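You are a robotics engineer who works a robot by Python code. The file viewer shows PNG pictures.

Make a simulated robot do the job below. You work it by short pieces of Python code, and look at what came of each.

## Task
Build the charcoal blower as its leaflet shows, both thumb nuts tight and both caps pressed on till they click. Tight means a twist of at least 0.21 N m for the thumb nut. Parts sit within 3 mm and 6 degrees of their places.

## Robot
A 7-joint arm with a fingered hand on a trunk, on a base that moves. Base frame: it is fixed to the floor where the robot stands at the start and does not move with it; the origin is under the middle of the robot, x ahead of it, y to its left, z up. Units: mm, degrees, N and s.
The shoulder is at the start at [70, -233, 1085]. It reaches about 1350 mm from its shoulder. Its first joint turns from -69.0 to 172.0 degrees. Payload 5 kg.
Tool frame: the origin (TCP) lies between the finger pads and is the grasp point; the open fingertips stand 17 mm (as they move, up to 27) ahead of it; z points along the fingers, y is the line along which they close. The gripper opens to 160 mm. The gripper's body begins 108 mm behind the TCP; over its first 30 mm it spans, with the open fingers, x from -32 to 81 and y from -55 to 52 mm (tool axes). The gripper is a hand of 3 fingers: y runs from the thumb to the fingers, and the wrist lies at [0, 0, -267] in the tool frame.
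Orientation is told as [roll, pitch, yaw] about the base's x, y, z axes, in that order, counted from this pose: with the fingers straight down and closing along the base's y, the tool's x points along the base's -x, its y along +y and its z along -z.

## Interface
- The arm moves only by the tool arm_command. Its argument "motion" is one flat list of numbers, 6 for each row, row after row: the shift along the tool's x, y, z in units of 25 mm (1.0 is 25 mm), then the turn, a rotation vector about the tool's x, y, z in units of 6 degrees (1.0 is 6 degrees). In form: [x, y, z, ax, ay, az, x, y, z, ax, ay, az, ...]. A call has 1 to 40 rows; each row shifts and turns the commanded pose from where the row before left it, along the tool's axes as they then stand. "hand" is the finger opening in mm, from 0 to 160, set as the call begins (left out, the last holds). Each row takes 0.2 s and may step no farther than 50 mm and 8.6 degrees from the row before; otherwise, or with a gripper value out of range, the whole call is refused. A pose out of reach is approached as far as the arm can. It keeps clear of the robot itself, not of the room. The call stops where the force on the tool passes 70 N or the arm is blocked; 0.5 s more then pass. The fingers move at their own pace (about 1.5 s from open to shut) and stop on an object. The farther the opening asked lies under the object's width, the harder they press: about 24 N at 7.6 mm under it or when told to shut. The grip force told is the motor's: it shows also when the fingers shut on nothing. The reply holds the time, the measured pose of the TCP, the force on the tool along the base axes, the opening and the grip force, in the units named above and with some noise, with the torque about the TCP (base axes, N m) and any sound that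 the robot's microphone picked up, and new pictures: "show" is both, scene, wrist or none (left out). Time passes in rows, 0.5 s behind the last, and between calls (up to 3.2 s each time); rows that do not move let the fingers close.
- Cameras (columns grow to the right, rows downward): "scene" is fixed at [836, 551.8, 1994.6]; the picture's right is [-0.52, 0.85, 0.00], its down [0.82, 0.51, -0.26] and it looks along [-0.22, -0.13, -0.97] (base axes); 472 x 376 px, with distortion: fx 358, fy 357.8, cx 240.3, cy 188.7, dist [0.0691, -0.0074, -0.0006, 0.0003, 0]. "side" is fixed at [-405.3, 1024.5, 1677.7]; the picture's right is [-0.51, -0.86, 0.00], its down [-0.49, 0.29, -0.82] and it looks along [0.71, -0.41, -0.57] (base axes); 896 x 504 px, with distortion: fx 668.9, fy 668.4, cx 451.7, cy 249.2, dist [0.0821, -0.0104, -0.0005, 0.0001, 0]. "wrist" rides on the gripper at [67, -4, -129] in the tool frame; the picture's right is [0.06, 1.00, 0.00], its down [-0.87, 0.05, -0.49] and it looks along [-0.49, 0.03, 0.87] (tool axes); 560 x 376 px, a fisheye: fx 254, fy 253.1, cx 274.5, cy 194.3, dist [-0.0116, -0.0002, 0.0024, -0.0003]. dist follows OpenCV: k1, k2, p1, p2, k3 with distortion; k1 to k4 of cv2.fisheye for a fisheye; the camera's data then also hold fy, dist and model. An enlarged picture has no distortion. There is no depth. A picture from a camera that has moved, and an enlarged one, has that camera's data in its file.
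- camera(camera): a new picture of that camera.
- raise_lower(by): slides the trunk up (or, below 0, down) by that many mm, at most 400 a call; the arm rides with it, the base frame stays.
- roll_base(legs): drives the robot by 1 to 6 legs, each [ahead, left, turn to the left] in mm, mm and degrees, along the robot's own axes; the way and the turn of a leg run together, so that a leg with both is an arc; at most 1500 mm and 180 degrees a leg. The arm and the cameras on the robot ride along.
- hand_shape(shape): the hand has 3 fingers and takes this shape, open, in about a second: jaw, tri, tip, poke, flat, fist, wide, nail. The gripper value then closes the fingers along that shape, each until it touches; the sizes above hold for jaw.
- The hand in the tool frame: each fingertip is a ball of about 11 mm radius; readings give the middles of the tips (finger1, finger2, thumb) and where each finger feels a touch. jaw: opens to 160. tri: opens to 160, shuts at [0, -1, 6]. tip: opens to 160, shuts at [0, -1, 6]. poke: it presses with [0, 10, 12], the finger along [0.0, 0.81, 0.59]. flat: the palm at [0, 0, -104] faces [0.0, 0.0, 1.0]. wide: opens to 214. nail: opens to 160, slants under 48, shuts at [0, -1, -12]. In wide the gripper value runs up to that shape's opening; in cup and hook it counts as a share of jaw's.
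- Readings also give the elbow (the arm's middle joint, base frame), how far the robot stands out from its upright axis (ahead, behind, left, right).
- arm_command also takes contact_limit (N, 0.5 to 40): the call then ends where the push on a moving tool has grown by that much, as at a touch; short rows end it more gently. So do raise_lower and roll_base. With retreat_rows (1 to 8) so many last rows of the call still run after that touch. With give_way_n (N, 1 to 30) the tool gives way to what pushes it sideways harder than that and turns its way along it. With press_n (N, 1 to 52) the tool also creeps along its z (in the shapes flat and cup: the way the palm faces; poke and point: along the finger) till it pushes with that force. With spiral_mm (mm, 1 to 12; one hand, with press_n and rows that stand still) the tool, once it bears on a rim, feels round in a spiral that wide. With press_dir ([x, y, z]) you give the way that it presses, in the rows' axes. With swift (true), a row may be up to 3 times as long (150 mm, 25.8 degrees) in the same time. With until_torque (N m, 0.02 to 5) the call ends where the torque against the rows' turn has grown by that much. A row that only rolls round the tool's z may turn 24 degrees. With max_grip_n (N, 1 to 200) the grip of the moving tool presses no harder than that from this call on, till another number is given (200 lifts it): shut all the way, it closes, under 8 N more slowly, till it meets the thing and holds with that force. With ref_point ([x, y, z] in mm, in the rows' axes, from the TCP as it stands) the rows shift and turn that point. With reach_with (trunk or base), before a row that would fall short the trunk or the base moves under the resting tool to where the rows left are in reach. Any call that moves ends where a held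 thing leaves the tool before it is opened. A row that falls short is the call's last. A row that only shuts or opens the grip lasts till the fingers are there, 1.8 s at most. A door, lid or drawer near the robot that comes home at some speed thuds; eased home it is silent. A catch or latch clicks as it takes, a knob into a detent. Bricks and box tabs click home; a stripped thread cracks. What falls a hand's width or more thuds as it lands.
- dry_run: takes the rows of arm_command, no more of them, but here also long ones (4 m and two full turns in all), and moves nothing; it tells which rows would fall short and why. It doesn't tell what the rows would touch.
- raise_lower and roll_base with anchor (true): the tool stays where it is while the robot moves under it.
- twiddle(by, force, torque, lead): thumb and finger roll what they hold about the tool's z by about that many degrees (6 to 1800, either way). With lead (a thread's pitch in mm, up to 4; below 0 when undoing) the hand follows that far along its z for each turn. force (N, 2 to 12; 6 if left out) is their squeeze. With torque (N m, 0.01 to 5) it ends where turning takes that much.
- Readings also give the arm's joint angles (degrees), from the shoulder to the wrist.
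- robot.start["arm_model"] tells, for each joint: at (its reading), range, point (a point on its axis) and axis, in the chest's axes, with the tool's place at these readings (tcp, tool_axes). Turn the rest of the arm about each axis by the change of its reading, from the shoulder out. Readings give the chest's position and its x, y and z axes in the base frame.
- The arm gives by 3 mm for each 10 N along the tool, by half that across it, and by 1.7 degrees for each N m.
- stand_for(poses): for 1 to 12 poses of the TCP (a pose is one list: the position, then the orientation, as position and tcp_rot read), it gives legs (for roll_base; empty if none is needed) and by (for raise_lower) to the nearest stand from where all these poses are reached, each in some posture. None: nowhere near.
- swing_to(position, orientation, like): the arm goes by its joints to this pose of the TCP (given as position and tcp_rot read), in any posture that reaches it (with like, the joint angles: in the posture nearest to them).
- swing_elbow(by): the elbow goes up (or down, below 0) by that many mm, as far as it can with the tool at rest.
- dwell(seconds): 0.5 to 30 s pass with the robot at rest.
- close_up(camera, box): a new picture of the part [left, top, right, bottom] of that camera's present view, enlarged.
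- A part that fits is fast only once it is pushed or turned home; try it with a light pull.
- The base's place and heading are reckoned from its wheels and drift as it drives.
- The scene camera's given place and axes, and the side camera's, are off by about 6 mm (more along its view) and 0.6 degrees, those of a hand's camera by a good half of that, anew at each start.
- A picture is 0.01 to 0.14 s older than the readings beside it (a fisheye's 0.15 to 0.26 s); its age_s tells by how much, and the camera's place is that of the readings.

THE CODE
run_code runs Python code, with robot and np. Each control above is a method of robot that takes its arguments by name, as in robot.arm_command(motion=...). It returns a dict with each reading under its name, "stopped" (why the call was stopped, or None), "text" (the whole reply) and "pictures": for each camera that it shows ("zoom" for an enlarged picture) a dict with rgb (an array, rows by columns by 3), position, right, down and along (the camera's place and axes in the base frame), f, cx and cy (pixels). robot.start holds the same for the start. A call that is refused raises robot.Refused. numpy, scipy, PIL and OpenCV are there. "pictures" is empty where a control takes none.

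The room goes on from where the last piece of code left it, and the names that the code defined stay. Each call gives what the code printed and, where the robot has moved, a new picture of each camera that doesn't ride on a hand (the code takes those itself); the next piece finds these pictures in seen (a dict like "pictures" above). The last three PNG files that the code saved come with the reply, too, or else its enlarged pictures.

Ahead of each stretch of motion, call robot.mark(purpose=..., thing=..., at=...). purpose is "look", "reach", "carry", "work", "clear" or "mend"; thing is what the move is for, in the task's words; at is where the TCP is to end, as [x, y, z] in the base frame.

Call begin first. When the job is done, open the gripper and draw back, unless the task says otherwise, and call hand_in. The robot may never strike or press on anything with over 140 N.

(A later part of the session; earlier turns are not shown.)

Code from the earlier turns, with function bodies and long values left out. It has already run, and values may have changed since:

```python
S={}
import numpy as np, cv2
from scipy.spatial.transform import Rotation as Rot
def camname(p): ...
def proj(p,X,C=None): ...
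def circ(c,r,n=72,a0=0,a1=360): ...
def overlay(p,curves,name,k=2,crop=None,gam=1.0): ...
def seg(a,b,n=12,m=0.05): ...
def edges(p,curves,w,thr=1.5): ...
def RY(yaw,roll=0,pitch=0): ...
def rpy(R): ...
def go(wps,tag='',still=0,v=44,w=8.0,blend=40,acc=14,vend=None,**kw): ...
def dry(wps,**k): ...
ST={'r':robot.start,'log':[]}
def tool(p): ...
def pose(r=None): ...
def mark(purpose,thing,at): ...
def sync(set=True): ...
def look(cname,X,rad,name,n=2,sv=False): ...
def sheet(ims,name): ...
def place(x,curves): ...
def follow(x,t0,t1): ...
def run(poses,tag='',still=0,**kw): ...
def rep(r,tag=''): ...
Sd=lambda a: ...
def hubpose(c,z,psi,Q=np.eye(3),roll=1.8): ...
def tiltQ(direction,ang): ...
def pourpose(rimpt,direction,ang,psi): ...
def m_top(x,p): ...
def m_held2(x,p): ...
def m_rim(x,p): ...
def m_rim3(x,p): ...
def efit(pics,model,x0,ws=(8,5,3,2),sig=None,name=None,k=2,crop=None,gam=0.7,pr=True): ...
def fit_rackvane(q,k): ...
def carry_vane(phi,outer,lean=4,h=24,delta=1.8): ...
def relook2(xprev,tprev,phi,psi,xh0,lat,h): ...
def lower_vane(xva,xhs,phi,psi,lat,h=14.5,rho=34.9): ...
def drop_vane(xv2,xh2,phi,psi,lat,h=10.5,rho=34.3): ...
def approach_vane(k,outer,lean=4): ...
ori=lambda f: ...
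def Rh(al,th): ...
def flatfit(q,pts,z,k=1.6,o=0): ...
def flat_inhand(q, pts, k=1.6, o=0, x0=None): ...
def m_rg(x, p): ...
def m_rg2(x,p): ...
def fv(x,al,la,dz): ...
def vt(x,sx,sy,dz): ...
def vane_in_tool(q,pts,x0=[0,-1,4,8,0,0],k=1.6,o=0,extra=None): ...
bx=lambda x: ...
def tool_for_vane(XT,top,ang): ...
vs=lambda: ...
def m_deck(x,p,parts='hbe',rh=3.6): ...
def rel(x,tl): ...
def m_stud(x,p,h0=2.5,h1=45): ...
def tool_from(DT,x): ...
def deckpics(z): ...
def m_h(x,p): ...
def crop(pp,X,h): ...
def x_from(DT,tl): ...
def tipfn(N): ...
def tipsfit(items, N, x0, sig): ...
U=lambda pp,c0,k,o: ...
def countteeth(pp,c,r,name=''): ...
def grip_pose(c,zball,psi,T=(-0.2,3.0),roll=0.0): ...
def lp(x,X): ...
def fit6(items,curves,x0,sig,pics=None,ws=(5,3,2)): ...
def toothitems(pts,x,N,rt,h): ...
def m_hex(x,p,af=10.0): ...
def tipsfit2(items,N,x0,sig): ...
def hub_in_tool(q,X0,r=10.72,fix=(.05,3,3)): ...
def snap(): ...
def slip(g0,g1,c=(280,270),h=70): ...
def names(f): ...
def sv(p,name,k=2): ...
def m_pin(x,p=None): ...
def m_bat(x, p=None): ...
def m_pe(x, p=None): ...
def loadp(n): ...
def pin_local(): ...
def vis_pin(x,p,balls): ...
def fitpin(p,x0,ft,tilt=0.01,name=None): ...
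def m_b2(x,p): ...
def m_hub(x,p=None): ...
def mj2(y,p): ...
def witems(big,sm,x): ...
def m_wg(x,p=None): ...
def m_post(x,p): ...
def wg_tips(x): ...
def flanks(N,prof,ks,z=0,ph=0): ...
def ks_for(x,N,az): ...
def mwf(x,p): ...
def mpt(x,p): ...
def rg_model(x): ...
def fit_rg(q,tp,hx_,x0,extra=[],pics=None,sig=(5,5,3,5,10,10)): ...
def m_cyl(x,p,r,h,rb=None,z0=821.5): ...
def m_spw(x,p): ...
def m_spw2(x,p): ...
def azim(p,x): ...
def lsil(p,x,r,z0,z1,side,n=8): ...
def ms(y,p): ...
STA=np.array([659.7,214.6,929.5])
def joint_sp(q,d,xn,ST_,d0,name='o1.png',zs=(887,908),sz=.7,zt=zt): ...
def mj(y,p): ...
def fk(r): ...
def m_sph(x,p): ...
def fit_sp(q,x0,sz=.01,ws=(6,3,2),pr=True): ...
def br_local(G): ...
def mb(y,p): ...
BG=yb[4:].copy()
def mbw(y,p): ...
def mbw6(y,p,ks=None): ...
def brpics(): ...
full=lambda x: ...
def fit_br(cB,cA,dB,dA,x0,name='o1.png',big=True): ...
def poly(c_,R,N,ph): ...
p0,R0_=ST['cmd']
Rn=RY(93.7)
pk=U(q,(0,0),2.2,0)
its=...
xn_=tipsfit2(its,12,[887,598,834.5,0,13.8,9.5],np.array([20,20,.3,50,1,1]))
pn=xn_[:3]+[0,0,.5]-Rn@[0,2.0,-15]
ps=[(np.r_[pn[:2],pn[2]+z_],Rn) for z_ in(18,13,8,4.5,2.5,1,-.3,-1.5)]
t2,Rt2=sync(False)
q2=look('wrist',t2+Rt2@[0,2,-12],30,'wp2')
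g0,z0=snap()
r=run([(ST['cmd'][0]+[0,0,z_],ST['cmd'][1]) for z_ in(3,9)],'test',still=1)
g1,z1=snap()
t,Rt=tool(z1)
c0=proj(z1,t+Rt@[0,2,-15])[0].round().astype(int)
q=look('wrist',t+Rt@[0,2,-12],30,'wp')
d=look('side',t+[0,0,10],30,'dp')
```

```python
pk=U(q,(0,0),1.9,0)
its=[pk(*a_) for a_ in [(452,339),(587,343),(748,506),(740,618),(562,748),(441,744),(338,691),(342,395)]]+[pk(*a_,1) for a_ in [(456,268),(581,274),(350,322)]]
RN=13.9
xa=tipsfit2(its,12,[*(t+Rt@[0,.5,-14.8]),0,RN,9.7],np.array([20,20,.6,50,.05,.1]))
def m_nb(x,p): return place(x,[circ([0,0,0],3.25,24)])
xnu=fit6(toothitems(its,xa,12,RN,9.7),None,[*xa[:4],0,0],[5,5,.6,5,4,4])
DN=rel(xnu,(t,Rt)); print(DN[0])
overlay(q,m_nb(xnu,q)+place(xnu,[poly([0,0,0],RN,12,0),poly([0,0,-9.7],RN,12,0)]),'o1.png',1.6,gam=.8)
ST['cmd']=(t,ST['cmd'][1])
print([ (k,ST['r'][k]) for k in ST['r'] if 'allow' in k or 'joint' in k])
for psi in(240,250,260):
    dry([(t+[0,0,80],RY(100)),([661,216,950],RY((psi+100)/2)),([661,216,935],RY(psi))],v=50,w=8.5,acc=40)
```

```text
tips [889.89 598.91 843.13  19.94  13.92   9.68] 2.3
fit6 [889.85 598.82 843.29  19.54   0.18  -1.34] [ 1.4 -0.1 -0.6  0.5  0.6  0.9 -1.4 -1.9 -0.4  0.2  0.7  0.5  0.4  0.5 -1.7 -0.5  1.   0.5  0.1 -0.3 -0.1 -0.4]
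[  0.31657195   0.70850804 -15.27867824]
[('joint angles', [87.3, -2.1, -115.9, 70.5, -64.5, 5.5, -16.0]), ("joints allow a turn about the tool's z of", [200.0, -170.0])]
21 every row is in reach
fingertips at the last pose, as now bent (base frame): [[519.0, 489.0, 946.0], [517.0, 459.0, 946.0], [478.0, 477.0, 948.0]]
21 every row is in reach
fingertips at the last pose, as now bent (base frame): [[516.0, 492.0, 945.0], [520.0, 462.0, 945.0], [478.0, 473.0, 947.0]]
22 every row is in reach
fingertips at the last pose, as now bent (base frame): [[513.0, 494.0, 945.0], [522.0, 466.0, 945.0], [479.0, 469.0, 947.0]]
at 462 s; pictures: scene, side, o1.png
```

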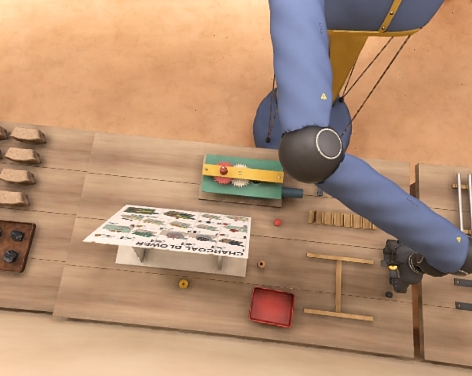

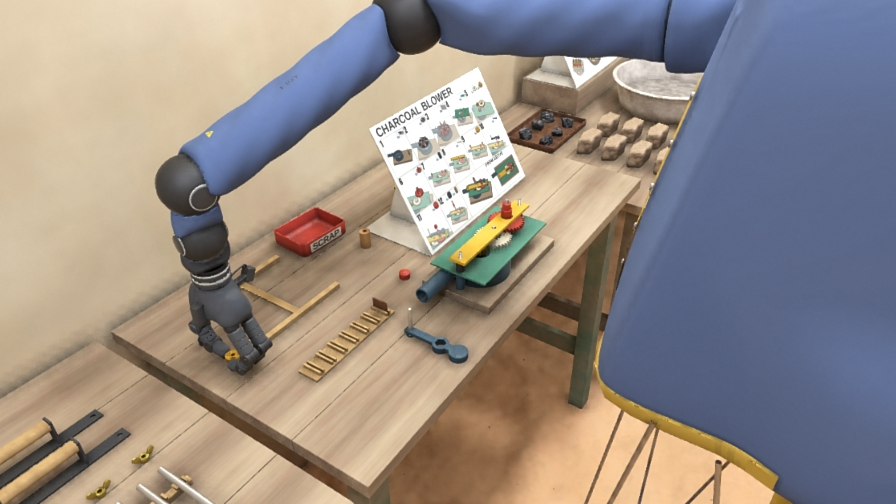

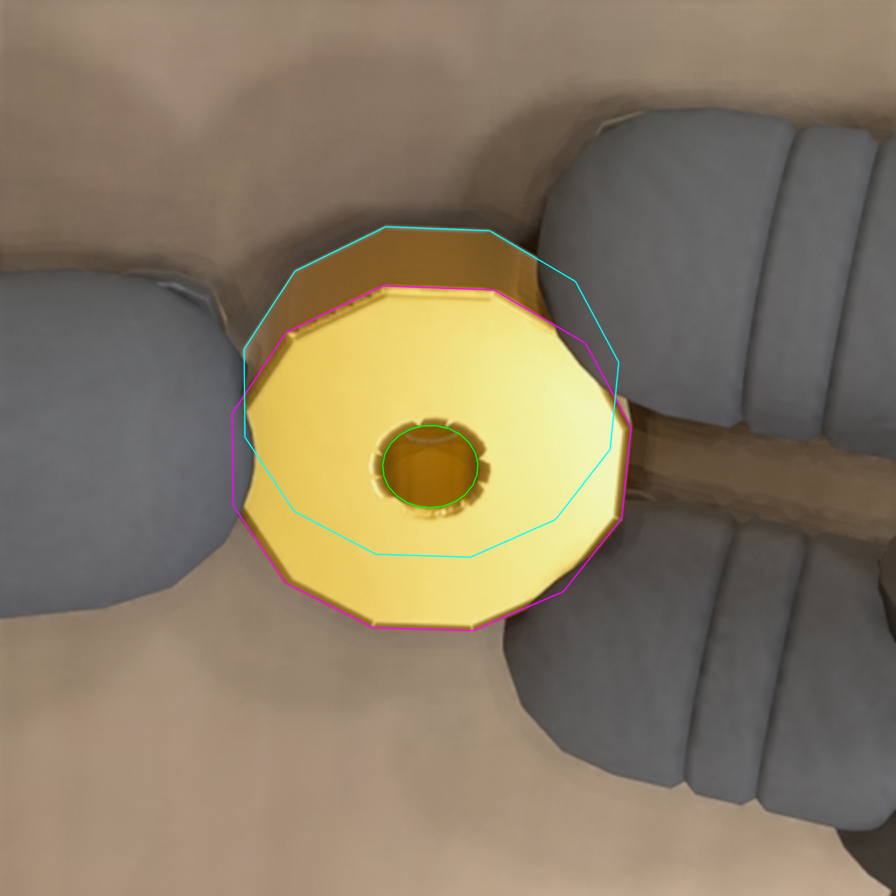

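```python
DN=rel(np.r_[xnu[:4],.1,-1.1],(t,Rt))
xg=np.r_[STA+[1.0,2.0,14.1+5],19.54+146.5,0,0]
pg,Rg=tool_from(DN,xg); print(pg,rpy(Rg))
r=go([(t+[-8,-12,85],RY(105)),([700,290,965],RY(205)),(pg+[0,0,24],Rg),(pg,Rg)],'carry',v=42,w=8.2,blend=[40,50,16],acc=11,vend=5,still=2)
print(r['fingertips'],r["joints allow a turn about the tool's z of"] if "joints allow a turn about the tool's z of" in r else None,r['joint angles'])
t,Rt=sync(False)
q=look('wrist',t+Rt@[8,0,0],45,'wp'); d=look('side',STA+[0,0,6],30,'dp'); c=look('scene',STA+[0,0,6],30,'cp')
xn=x_from(DN,tool(q)); dl=np.array([1,2,0])
nut=lambda x: place(x,[circ([0,0,0],3.25,24),poly([0,0,0],RN,12,0),poly([0,0,-9.7],RN,12,0)])
XB=np.array([659.1,98.9,915.6,89.9,0,0])
sheet([overlay(q,nut(xn)+full(XB+np.r_[dl,0,0,0]),None,1.7,gam=.8),overlay(d,nut(xn-np.r_[dl,0,0,0])+full(XB),None,3,crop(d,STA+[0,0,6],150),gam=.7)],'o1.png')
overlay(c,nut(xn-np.r_[dl,0,0,0])+full(XB),'o2.png',2,gam=.8);
```

```text
[660.15559409 216.52698526 933.3114912 ] [   1.02430968   -0.06922582 -119.94844398]
carry t 467.8 p [658.9 216.  932.9] rpy [   1.2    0.2 -120.1] F [ 0.4 -0.5 -0.5] T [-0.02 -0.    0.  ] w 16.6 g 8.7  ['mean force: [-0.1, -0.27, -0.5]', 'touch: [[10.0, 9.8, -11.7], [-10.1, 11.6, -11.8], [-0.3, -13.4, -13.3]]']
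[[15.0, 16.9, -12.6], [-15.0, 17.3, -12.9], [-0.3, -23.7, -12.7]] [320.0, -20.0] [103.7, 38.9, -126.6, 130.0, -62.1, -10.2, -151.5]
true [658.  215.7 933.2] [   1.05    0.25 -120.13] -cmd [-2.1 -0.8 -0.1] -read [-0.9 -0.3  0.3]
at 468 s; pictures: scene, side, o1.png, o2.png
```

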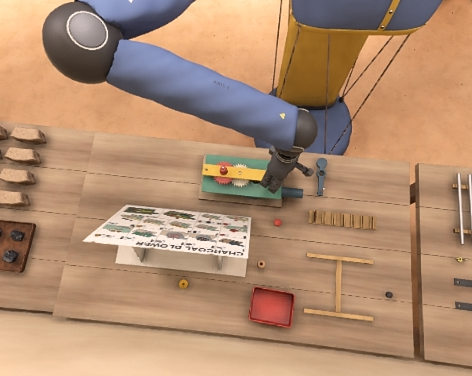

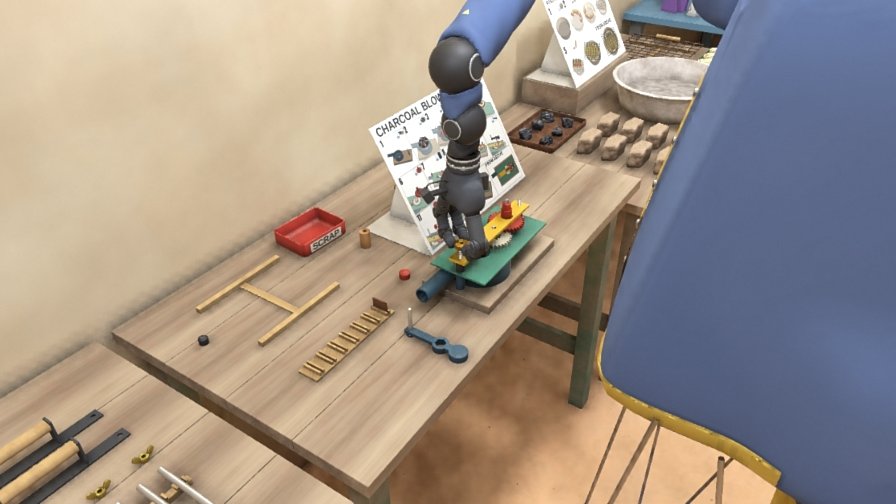

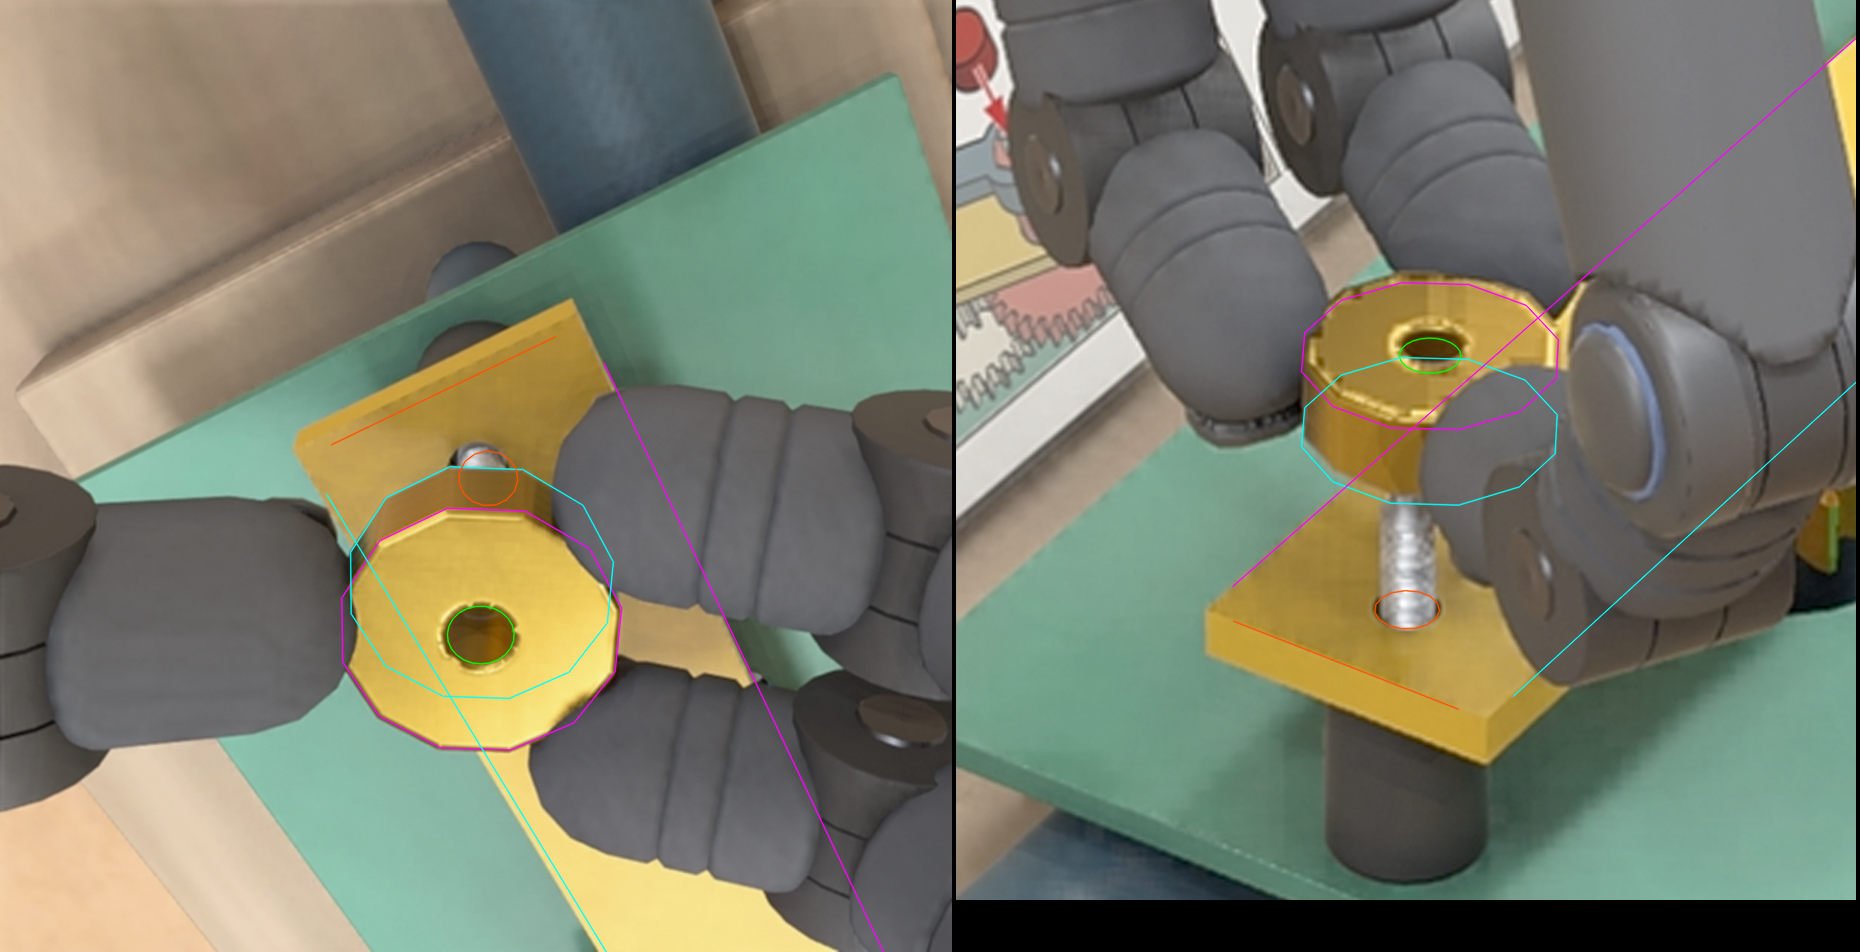

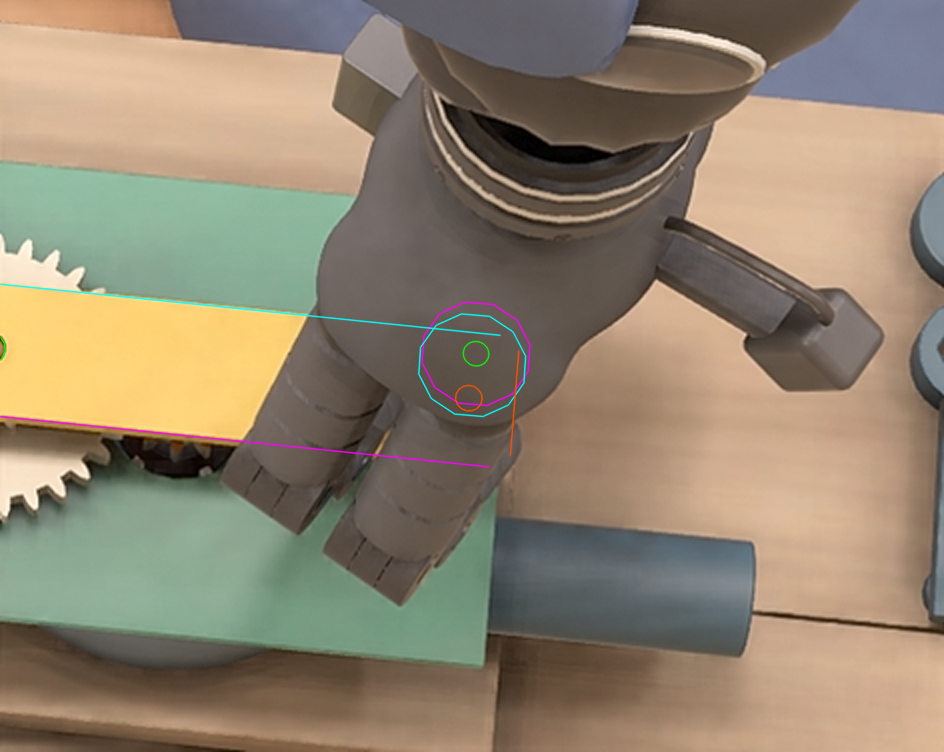

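```python
Lb=br_local(BG)
dall=S['dall']; cAll=look('scene',[659.7,40,915],70,'cAll')
def mxb(y,p):
    x=np.r_[y[:4],0,0]
    if p is cAll: return place(x,[Lb[4][:13],Lb[5][:13],Lb[6]])
    if p is d: return place(x,[Lb[7],Lb[4][20:],Lb[5][22:]])
    return place(x,[Lb[4][8:],Lb[5],Lb[7],Lb[6]])
yb_=efit([dall,cAll,d],mxb,XB[:4],ws=(4,2),sig=[3,3,2,1]); XB=np.r_[yb_,0,0]
def nut_edges(x,p,ks,z=0):
    Pn=poly([0,0,z],RN,12,0);return place(x,[seg(Pn[k%12],Pn[k%12+1],6,.12) for k in ks])
def ksel(x,p,a0,a1):
    az=azim(p,x);return [k for k in range(12) if a0<=((30*k+15-az-a0)%360+a0)<=a1]
def joint_nut(q,d,xn,ST_,d0,bw,ks_top,ks_low,name='o1.png'):
    kt=ksel(xn,d,*ks_top);kl=ksel(xn,d,*ks_low);kw=ksel(xn,q,-35,35)+ksel(xn,q,140,220)
    def mj(y,p):
        xx=np.r_[y[:3],xn[3:]]
        if camname(p)=='wrist':
            return nut_edges(xx,p,kw)+place(xx,[circ([0,0,0],3.25,24)])+place(XB+np.r_[y[3:6],0,0,0],bw)
        xx[:3]-=y[3:6]
        return nut_edges(xx,p,kt)+nut_edges(xx,p,kl,-9.7)+place(xx,[circ([0,0,0.1],3.25,24)])
    y=efit([q,d],mj,np.r_[xn[:3],d0],ws=(8,5,3,2),sig=[1,1,.5,3,3,3],name=name,k=2.4,crop=[(100,100,460,500),crop(d,ST_+[0,0,8],150)])
    xx=np.r_[y[:3],xn[3:]];b=place(xx,[np.array([[0,0,-14.1]])])[0][0]
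    print('bottom-stud',(b-ST_-y[3:6]).round(2));return xx,y[3:6]
bw=[Lb[7],seg([116,-18,0],[128,-18,0],8),seg([116,18,0],[128,18,0],8),seg([40,18,0],[80,18,0],10)]
xj,dj=joint_nut(q,d,xn,STA,[1.2,3.3,-.5],bw,(-230,-20),(-80,-10))
```

```text
fit [659.07  98.96 915.79  89.86] n 93 med 0.04 inl 0.99
fit [657.94 215.66 948.27   0.06   3.26  -0.59] n 155 med 0.53 inl 0.76
bottom-stud [-1.78 -2.14  5.25]
at 468 s; pictures: o1.png
```

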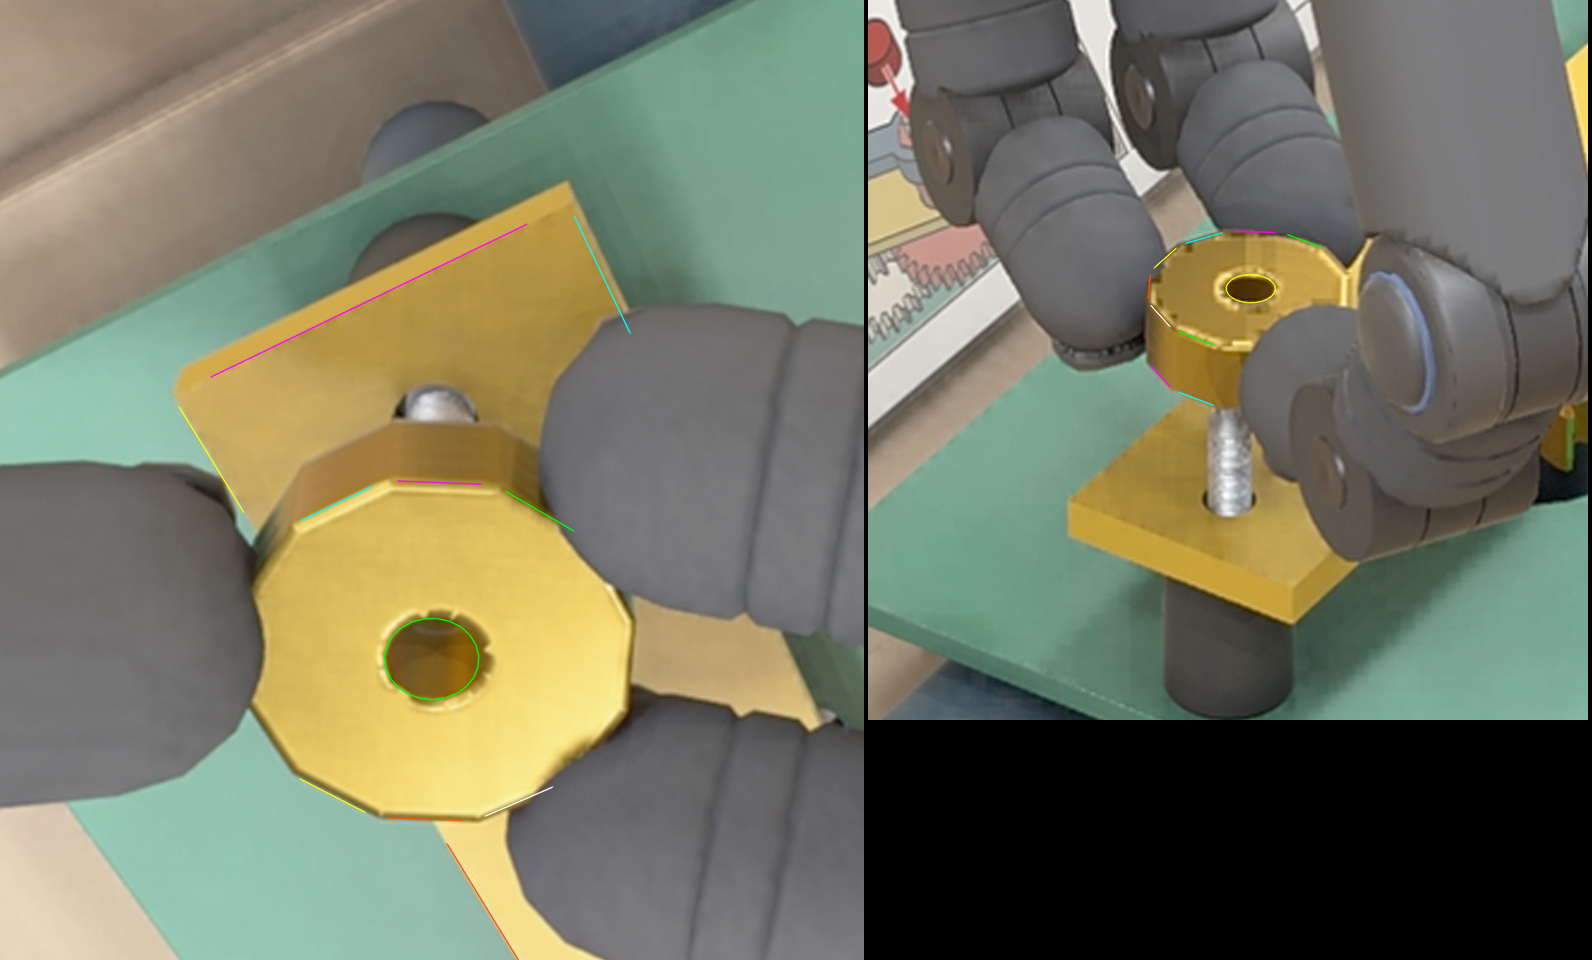

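```python
t,Rt=tool(q); Rc=ST['cmd'][1]; ST['cmd']=(t,Rc)
p1=t+[1.8,2.1,0]
mark('work','thumb nut',p1-[0,0,19])
zs=[.8,2.6,4.4,6.2,8,10,12,14,16,18]
r=run([(p1-[0,0,z_],Rc) for z_ in zs],'seton',contact_limit=3)
t2,Rt2=sync(False); print('travel',t[2]-t2[2],r['fingertips'])
q=look('wrist',t2+Rt2@[8,0,0],45,'wp'); d=look('side',STA+[0,0,6],30,'dp')
xn=follow(xj,(t,Rt),tool(q))
xj2,dj2=joint_nut(q,d,xn,STA,dj,bw,(-230,-20),(-80,-10))
```

```text
seton t 470.4 p [659.5 218.5 916.1] rpy [   1.     0.2 -120.2] F [-0.4  1.  -1.4] T [-0.03  0.01  0.  ] w 17.4 g 8.7 STOP stopped in row 10: the force on the tool changed by as much as was asked; the commanded pose now lies on the row's line, as far along as the tool got ['touch: [[10.2, 9.8, -12.6], [-10.2, 10.8, -12.0], [-0.3, -14.1, -13.0]]']
true [660.4 217.9 918. ] [   1.13    0.22 -120.09] -cmd [0.6 0.  1.7] -read [ 0.9 -0.7  1.9]
travel 15.158813849178614 [[15.0, 16.9, -12.6], [-15.0, 17.3, -12.9], [-0.3, -23.7, -12.7]]
fit [660.12 217.95 933.07   0.76   3.    -0.42] n 149 med 0.57 inl 0.76
bottom-stud [ -0.28   0.4  -10.12]
at 470 s; pictures: scene, side, o1.png
```

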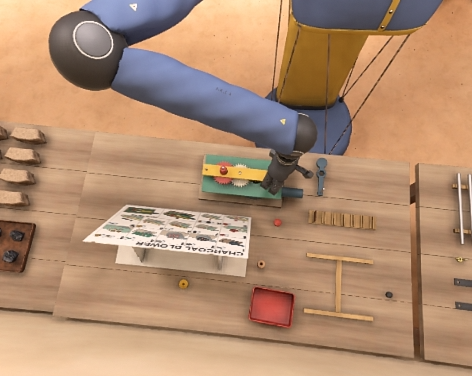

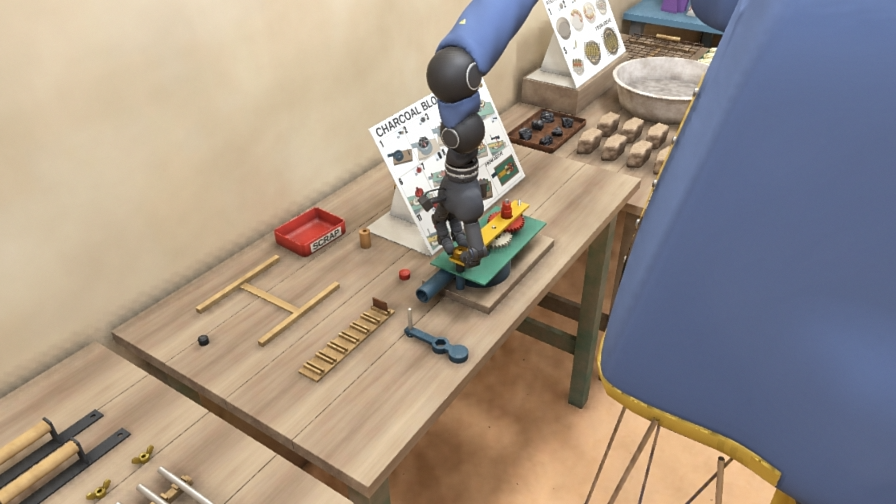

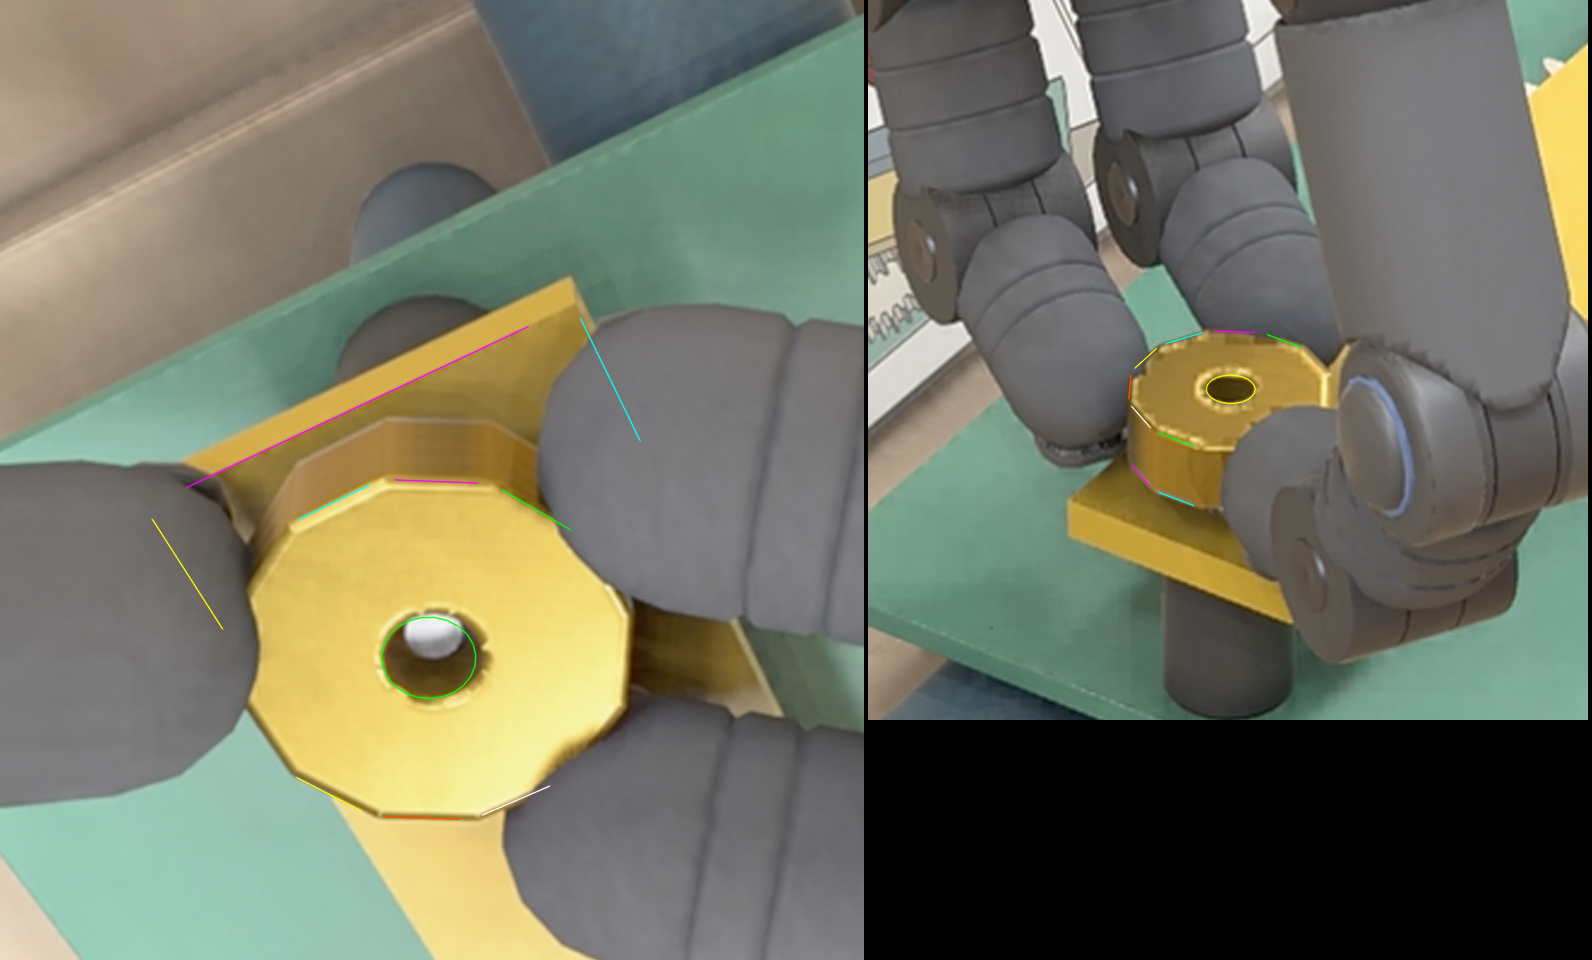

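```python
def rawrun(m,tag,**kw):
    r=robot.arm_command(motion=[float(a) for a in m],**kw);rep(r,tag);ST['cmd']=pose(r);return r
e=rpy(ST['cmd'][1]); print(e)
Rl=RY(e[2]-4); Rc=ST['cmd'][1]
lev=list(np.degrees(Rot.from_matrix(Rc.T@Rl).as_rotvec())/6)
m=[0,0,0]+lev
for a_ in [12]+[24]*12+[8]: m+=[0,0,0,0,0,a_/6]
mark('work','thumb nut',t2-[0,0,1.5])
try:
    r=rawrun(m,'screw1',press_n=3,until_torque=0.12,ref_point=[.3,.6,-12.])
except robot.Refused as ex:
    print('refused',ex)
print(r['fingertips'],r['joint angles'])
t3,Rt3=sync(False)
q=look('wrist',t3+Rt3@[8,0,0],45,'wp'); d=look('side',STA+[0,0,0],30,'dp')
sheet([overlay(q,[],None,1.5,gam=.8),overlay(d,[circ([*STA[:2],933.5],3.25)],None,2.8,crop(d,STA,150),gam=.7)],'o1.png')
```

```text
[   1.02430968   -0.06922582 -119.94844398]
screw1 t 475.5 p [659.3 217.7 915.7] rpy [  0.2  -0.1 -72.2] F [-4.2  2.9  1.8] T [-0.03 -0.03  0.03] w 15.8 g 9.0  ['touch: [[9.7, 8.7, -12.5], [-8.2, 11.0, -13.1], [-0.7, -12.1, -14.1]]']
[[14.6, 15.5, -11.2], [-14.7, 15.2, -13.4], [-0.9, -22.1, -13.9]] [85.0, 44.6, -103.8, 127.6, -78.6, -13.7, 157.2]
true [658.9 217.6 914. ] [ -0.05  -0.1  -72.13] -cmd [-0.4 -0.1 -1.7] -read [-0.4 -0.1 -1.7]
at 475 s; pictures: scene, side, o1.png
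```

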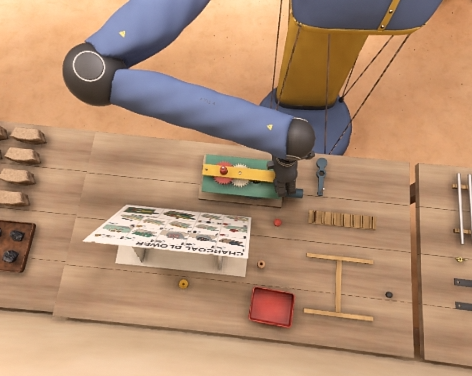

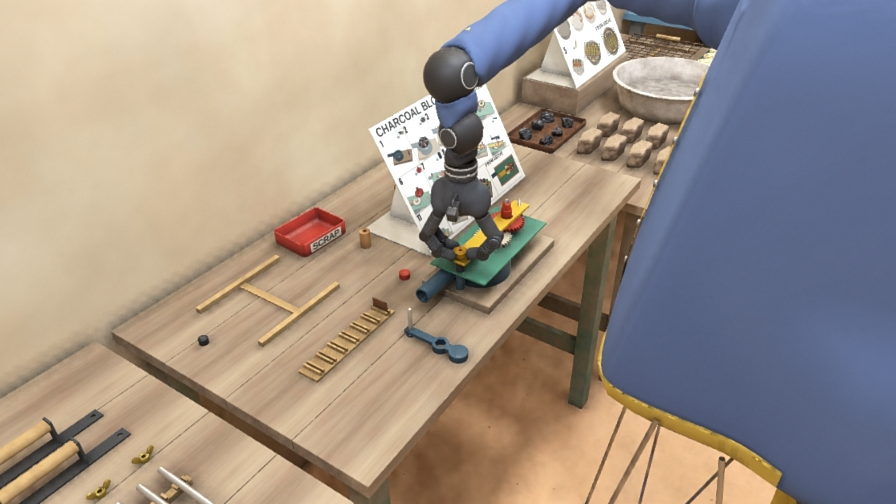

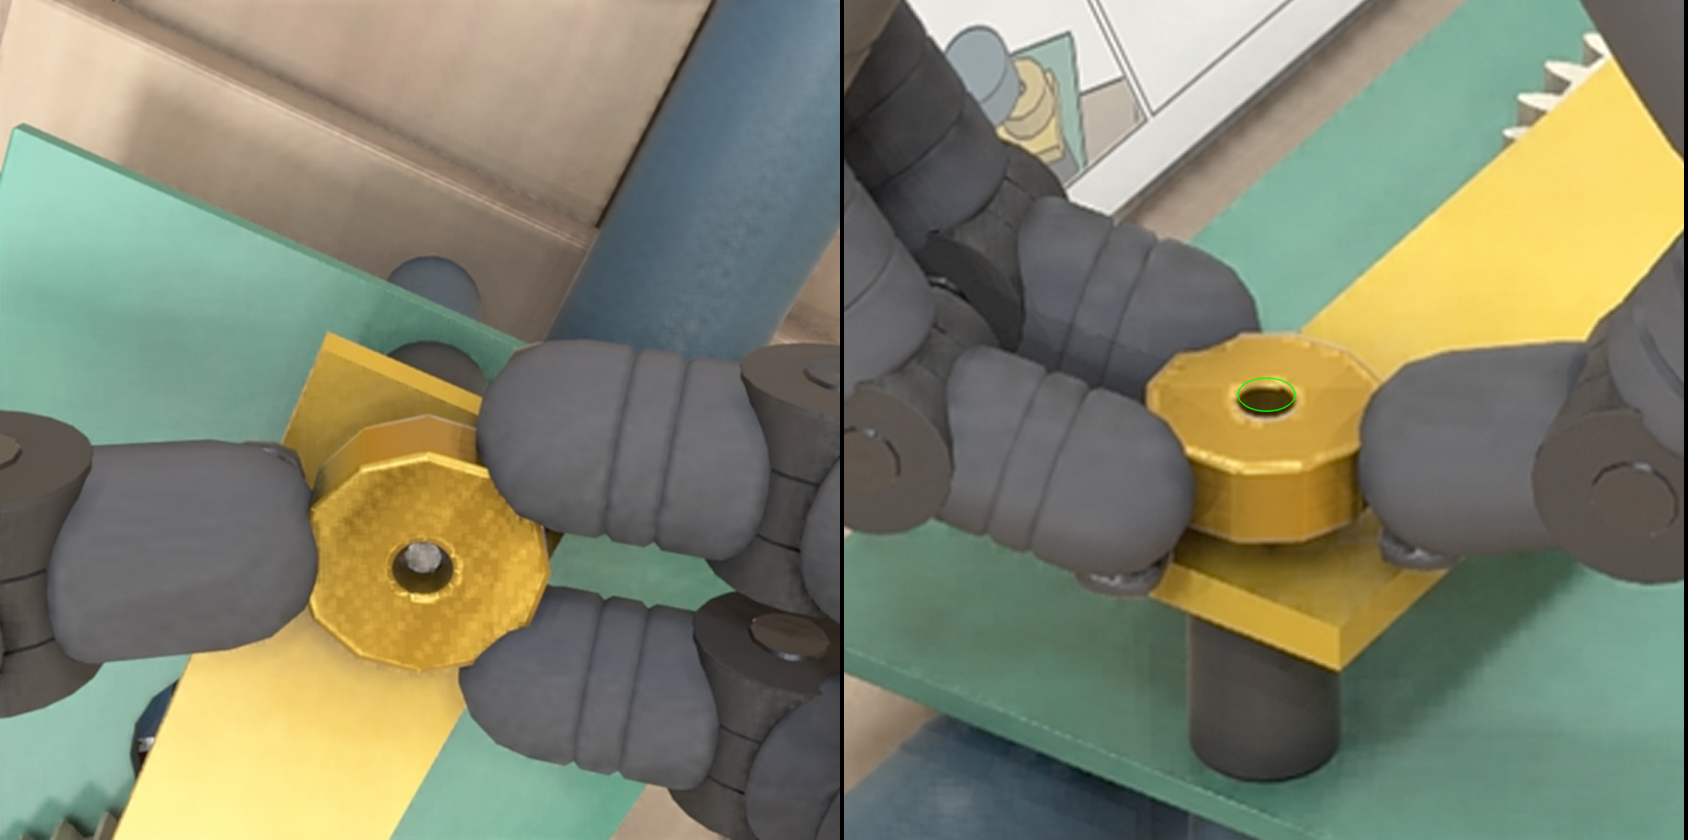

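```python
pk=U(q,(0,0),1.5,0)
its=[pk(*a_) for a_ in [(427,452),(362,459),(316,503),(309,614),(357,659),(416,672),(550,567),(543,526)][:2]+[(357,659),(416,672),(550,567)]]+[pk(*a_,1) for a_ in [(427,415),(366,425)]]
def fit_nut_w(q,x0,sz=.5):
    best=None
    for ph in np.arange(0,30,5):
        xs_=np.r_[x0[:3],ph,0,0];kw=ksel(xs_,q,-50,35)+ksel(xs_,q,135,225)
        mod=lambda y,p: nut_edges(np.r_[y,0,0],p,kw)+place(np.r_[y,0,0],[circ([0,0,0],3.25,24)])+nut_edges(np.r_[y,0,0],p,ksel(xs_,q,-30,45),-9.7)
        y=efit([q],mod,xs_[:4],ws=(10,5,3,2),sig=[3,3,sz,4],pr=False)
        E=edges(q,mod(y,q),2);res=np.concatenate([np.where(wt>0,np.minimum(np.abs(((proj(q,c_)-e_)*nn).sum(1)),2),2) for c_,(e_,nn,wt) in zip(mod(y,q),E)]).mean()
        if best is None or res<best[0]: best=(res,y,mod(y,q))
    t_,R_=tool(q);print('nut',best[1].round(2),'res',round(best[0],2),'tool',((best[1][:3]-t_)@R_).round(2));return np.r_[best[1],0,0],best[2]
def nut_z(d,ST_,z0):
    return efit([d],lambda y,p:[circ([ST_[0]+y[1],ST_[1],y[0]+.1],3.25,24)],[z0,0],ws=(6,3,2),sig=[3,1],pr=False)[0]
print('nut top',nut_z(d,STA,932.7))
xw_,cs=fit_nut_w(q,t3+Rt3@[-.8,-.3,-18],sz=1.5)
overlay(q,cs,'o1.png',1.8,gam=.8);
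```

```text
nut top 932.4083540944018
nut [659.16 218.72 932.08  19.75] res 0.6 tool [  0.94   0.59 -18.06]
at 475 s; pictures: o1.png
```

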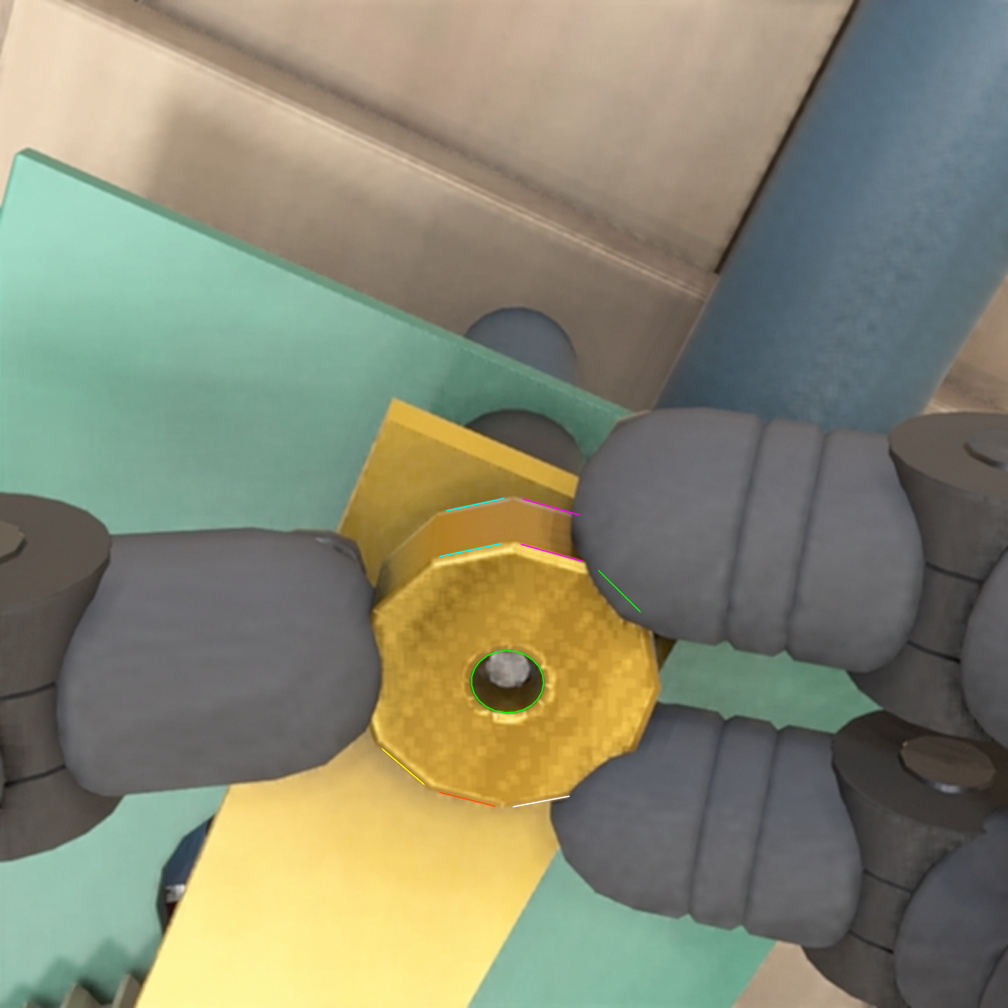

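```python
r0_=ST['r']
m=[.3/25,-.3/25,-2.2/25,0,0,0]+[0,0,0,0,0,-2]+[0,0,0,0,0,-4]*6+[0,0,0,0,0,-3]+[0,0,0,0,0,-1]+[0]*12
m=[0]*6+m
r=rawrun(m,'rewind',hand=28)
print(r['fingertips'],r['joint angles'])
t3,Rt3=sync(False)
q=look('wrist',t3+Rt3@[4,0,-8],40,'wp'); d=look('side',STA+[0,0,0],30,'dp')
print('nut top',nut_z(d,STA,932.5))
xw_,cs=fit_nut_w(q,t3+Rt3@[0,0,-15.8],sz=1.5)
sheet([overlay(q,cs,None,1.5,gam=.8),overlay(d,[],None,2.8,crop(d,STA,150),gam=.7)],'o1.png')
```

```text
rewind t 479.2 p [658.9 218.8 916. ] rpy [ -0.2  -0.2 108.3] F [0.  0.  0.2] T [ 0.01 -0.02  0.01] w 26.7 g 0.1  ['mean force: [0.21, 0.33, -0.47]']
[[15.5, 25.8, -11.6], [-14.7, 24.1, -11.7], [-0.6, -25.8, -12.9]] [96.1, 41.8, -118.6, 128.3, -67.6, -11.7, -22.4]
true [660.5 217.5 915.6] [ -0.31  -0.21 108.46] -cmd [ 1.7 -1.3 -0.4] -read [ 1.7 -1.3 -0.4]
nut top 932.405241715854
nut [660.61 218.96 930.55  19.76] res 0.73 tool [ -1.4   -0.62 -14.92]
at 479 s; pictures: scene, side, o1.png
```

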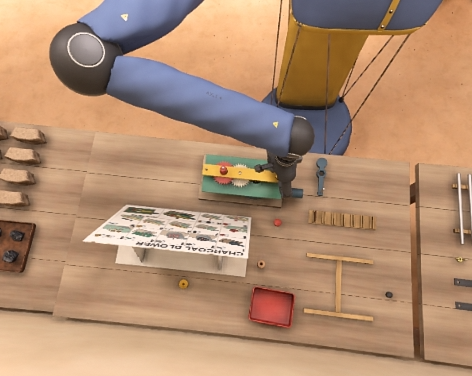

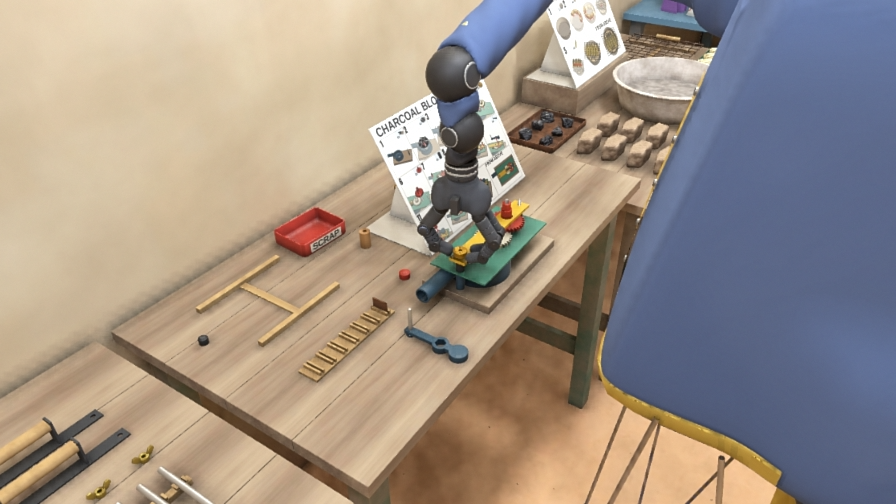

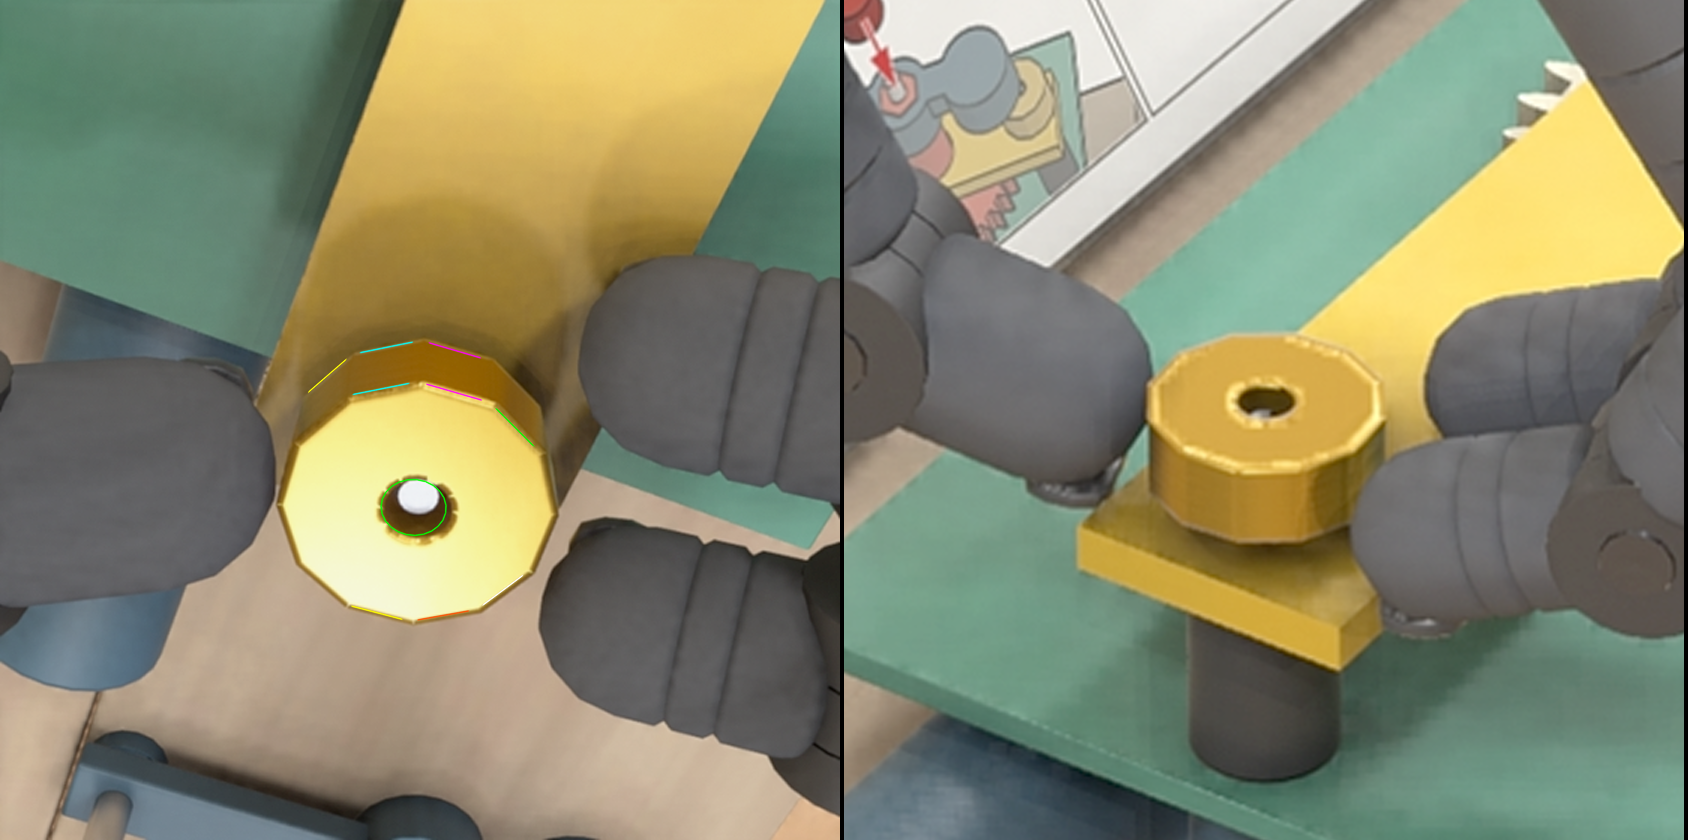

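```python
r=rawrun([-.9/25,-1.6/25,0,0,0,0],'centre')
r=robot.twiddle(by=360,force=6,torque=0.26,lead=1.0); rep(r,'tw'); ST['cmd']=pose(r)
print(r['text'])
t3,Rt3=sync(False)
q=look('wrist',t3+Rt3@[4,0,-8],40,'wp'); d=look('side',STA+[0,0,0],30,'dp')
print('nut top',nut_z(d,STA,931.8))
xw_,cs=fit_nut_w(q,t3+Rt3@[0,1,-15.8],sz=1.5)
sheet([overlay(q,cs,None,1.5,gam=.8),overlay(d,[],None,2.8,crop(d,STA,150),gam=.7)],'o1.png')
```

```text
centre t 479.8 p [660.7 219.8 915. ] rpy [ -0.3  -0.2 108.2] F [-0.2 -0.1  0.3] T [ 0.02  0.01 -0.01] w 26.7 g 0.0  []
tw t 507.7 p [658.9 218.9 914.4] rpy [  0.   -0.1 108.2] F [1.1 0.2 0.3] T [0.01 0.   0.02] w 24.0 g 0.2  ['mean force: [-0.32, 0.2, -0.04]', 'touch: [-, -, [-0.6, -13.5, -12.9]]', 'fingers rolled: 360.0', 'strokes: 4']
t: 507.7
position: [499.5, 478.0, 914.4]
tcp_rot: [0.0, -0.1, 133.5]
contact_force: [0.9, 0.6, 0.3]
mean force: [-0.32, 0.2, -0.04]
torque: [0.01, 0.01, 0.02]
grip_width: 24.0
grasp_force: 0.2
shape: nail
fingertips: [[15.0, 23.0, -10.6], [-15.0, 22.9, -10.8], [-0.3, -25.6, -12.6]]
touch: [-, -, [-0.6, -13.5, -12.9]]
joint angles: [78.9, 45.5, -95.8, 127.3, -83.7, -14.9, -23.8]
elbow: [632.0, 81.7, 1329.7]
trunk travel left (down, up): [-806.0, 134.0]
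robot x, y, heading: [-74.7, 387.3, 28.2]
stands out: [641.0, 280.0, 280.0, 696.0]
chest position: [-68.9, 387.4, 1415.8]
chest axes: [[0.8812, 0.4728, -0.004], [-0.4728, 0.8812, 0.0041], [0.0055, -0.0017, 1.0]]
fingers rolled: 360.0
strokes: 4
true [660.2 217.5 914. ] [ -0.18  -0.02 108.01] -cmd [ 1.3 -1.4 -0.4] -read [ 1.3 -1.4 -0.4]
nut top 931.2186483815724
nut [660.35 218.08 929.29  -1.47] res 0.75 tool [ -0.51  -0.33 -15.27]
at 508 s; pictures: scene, side, o1.png
```

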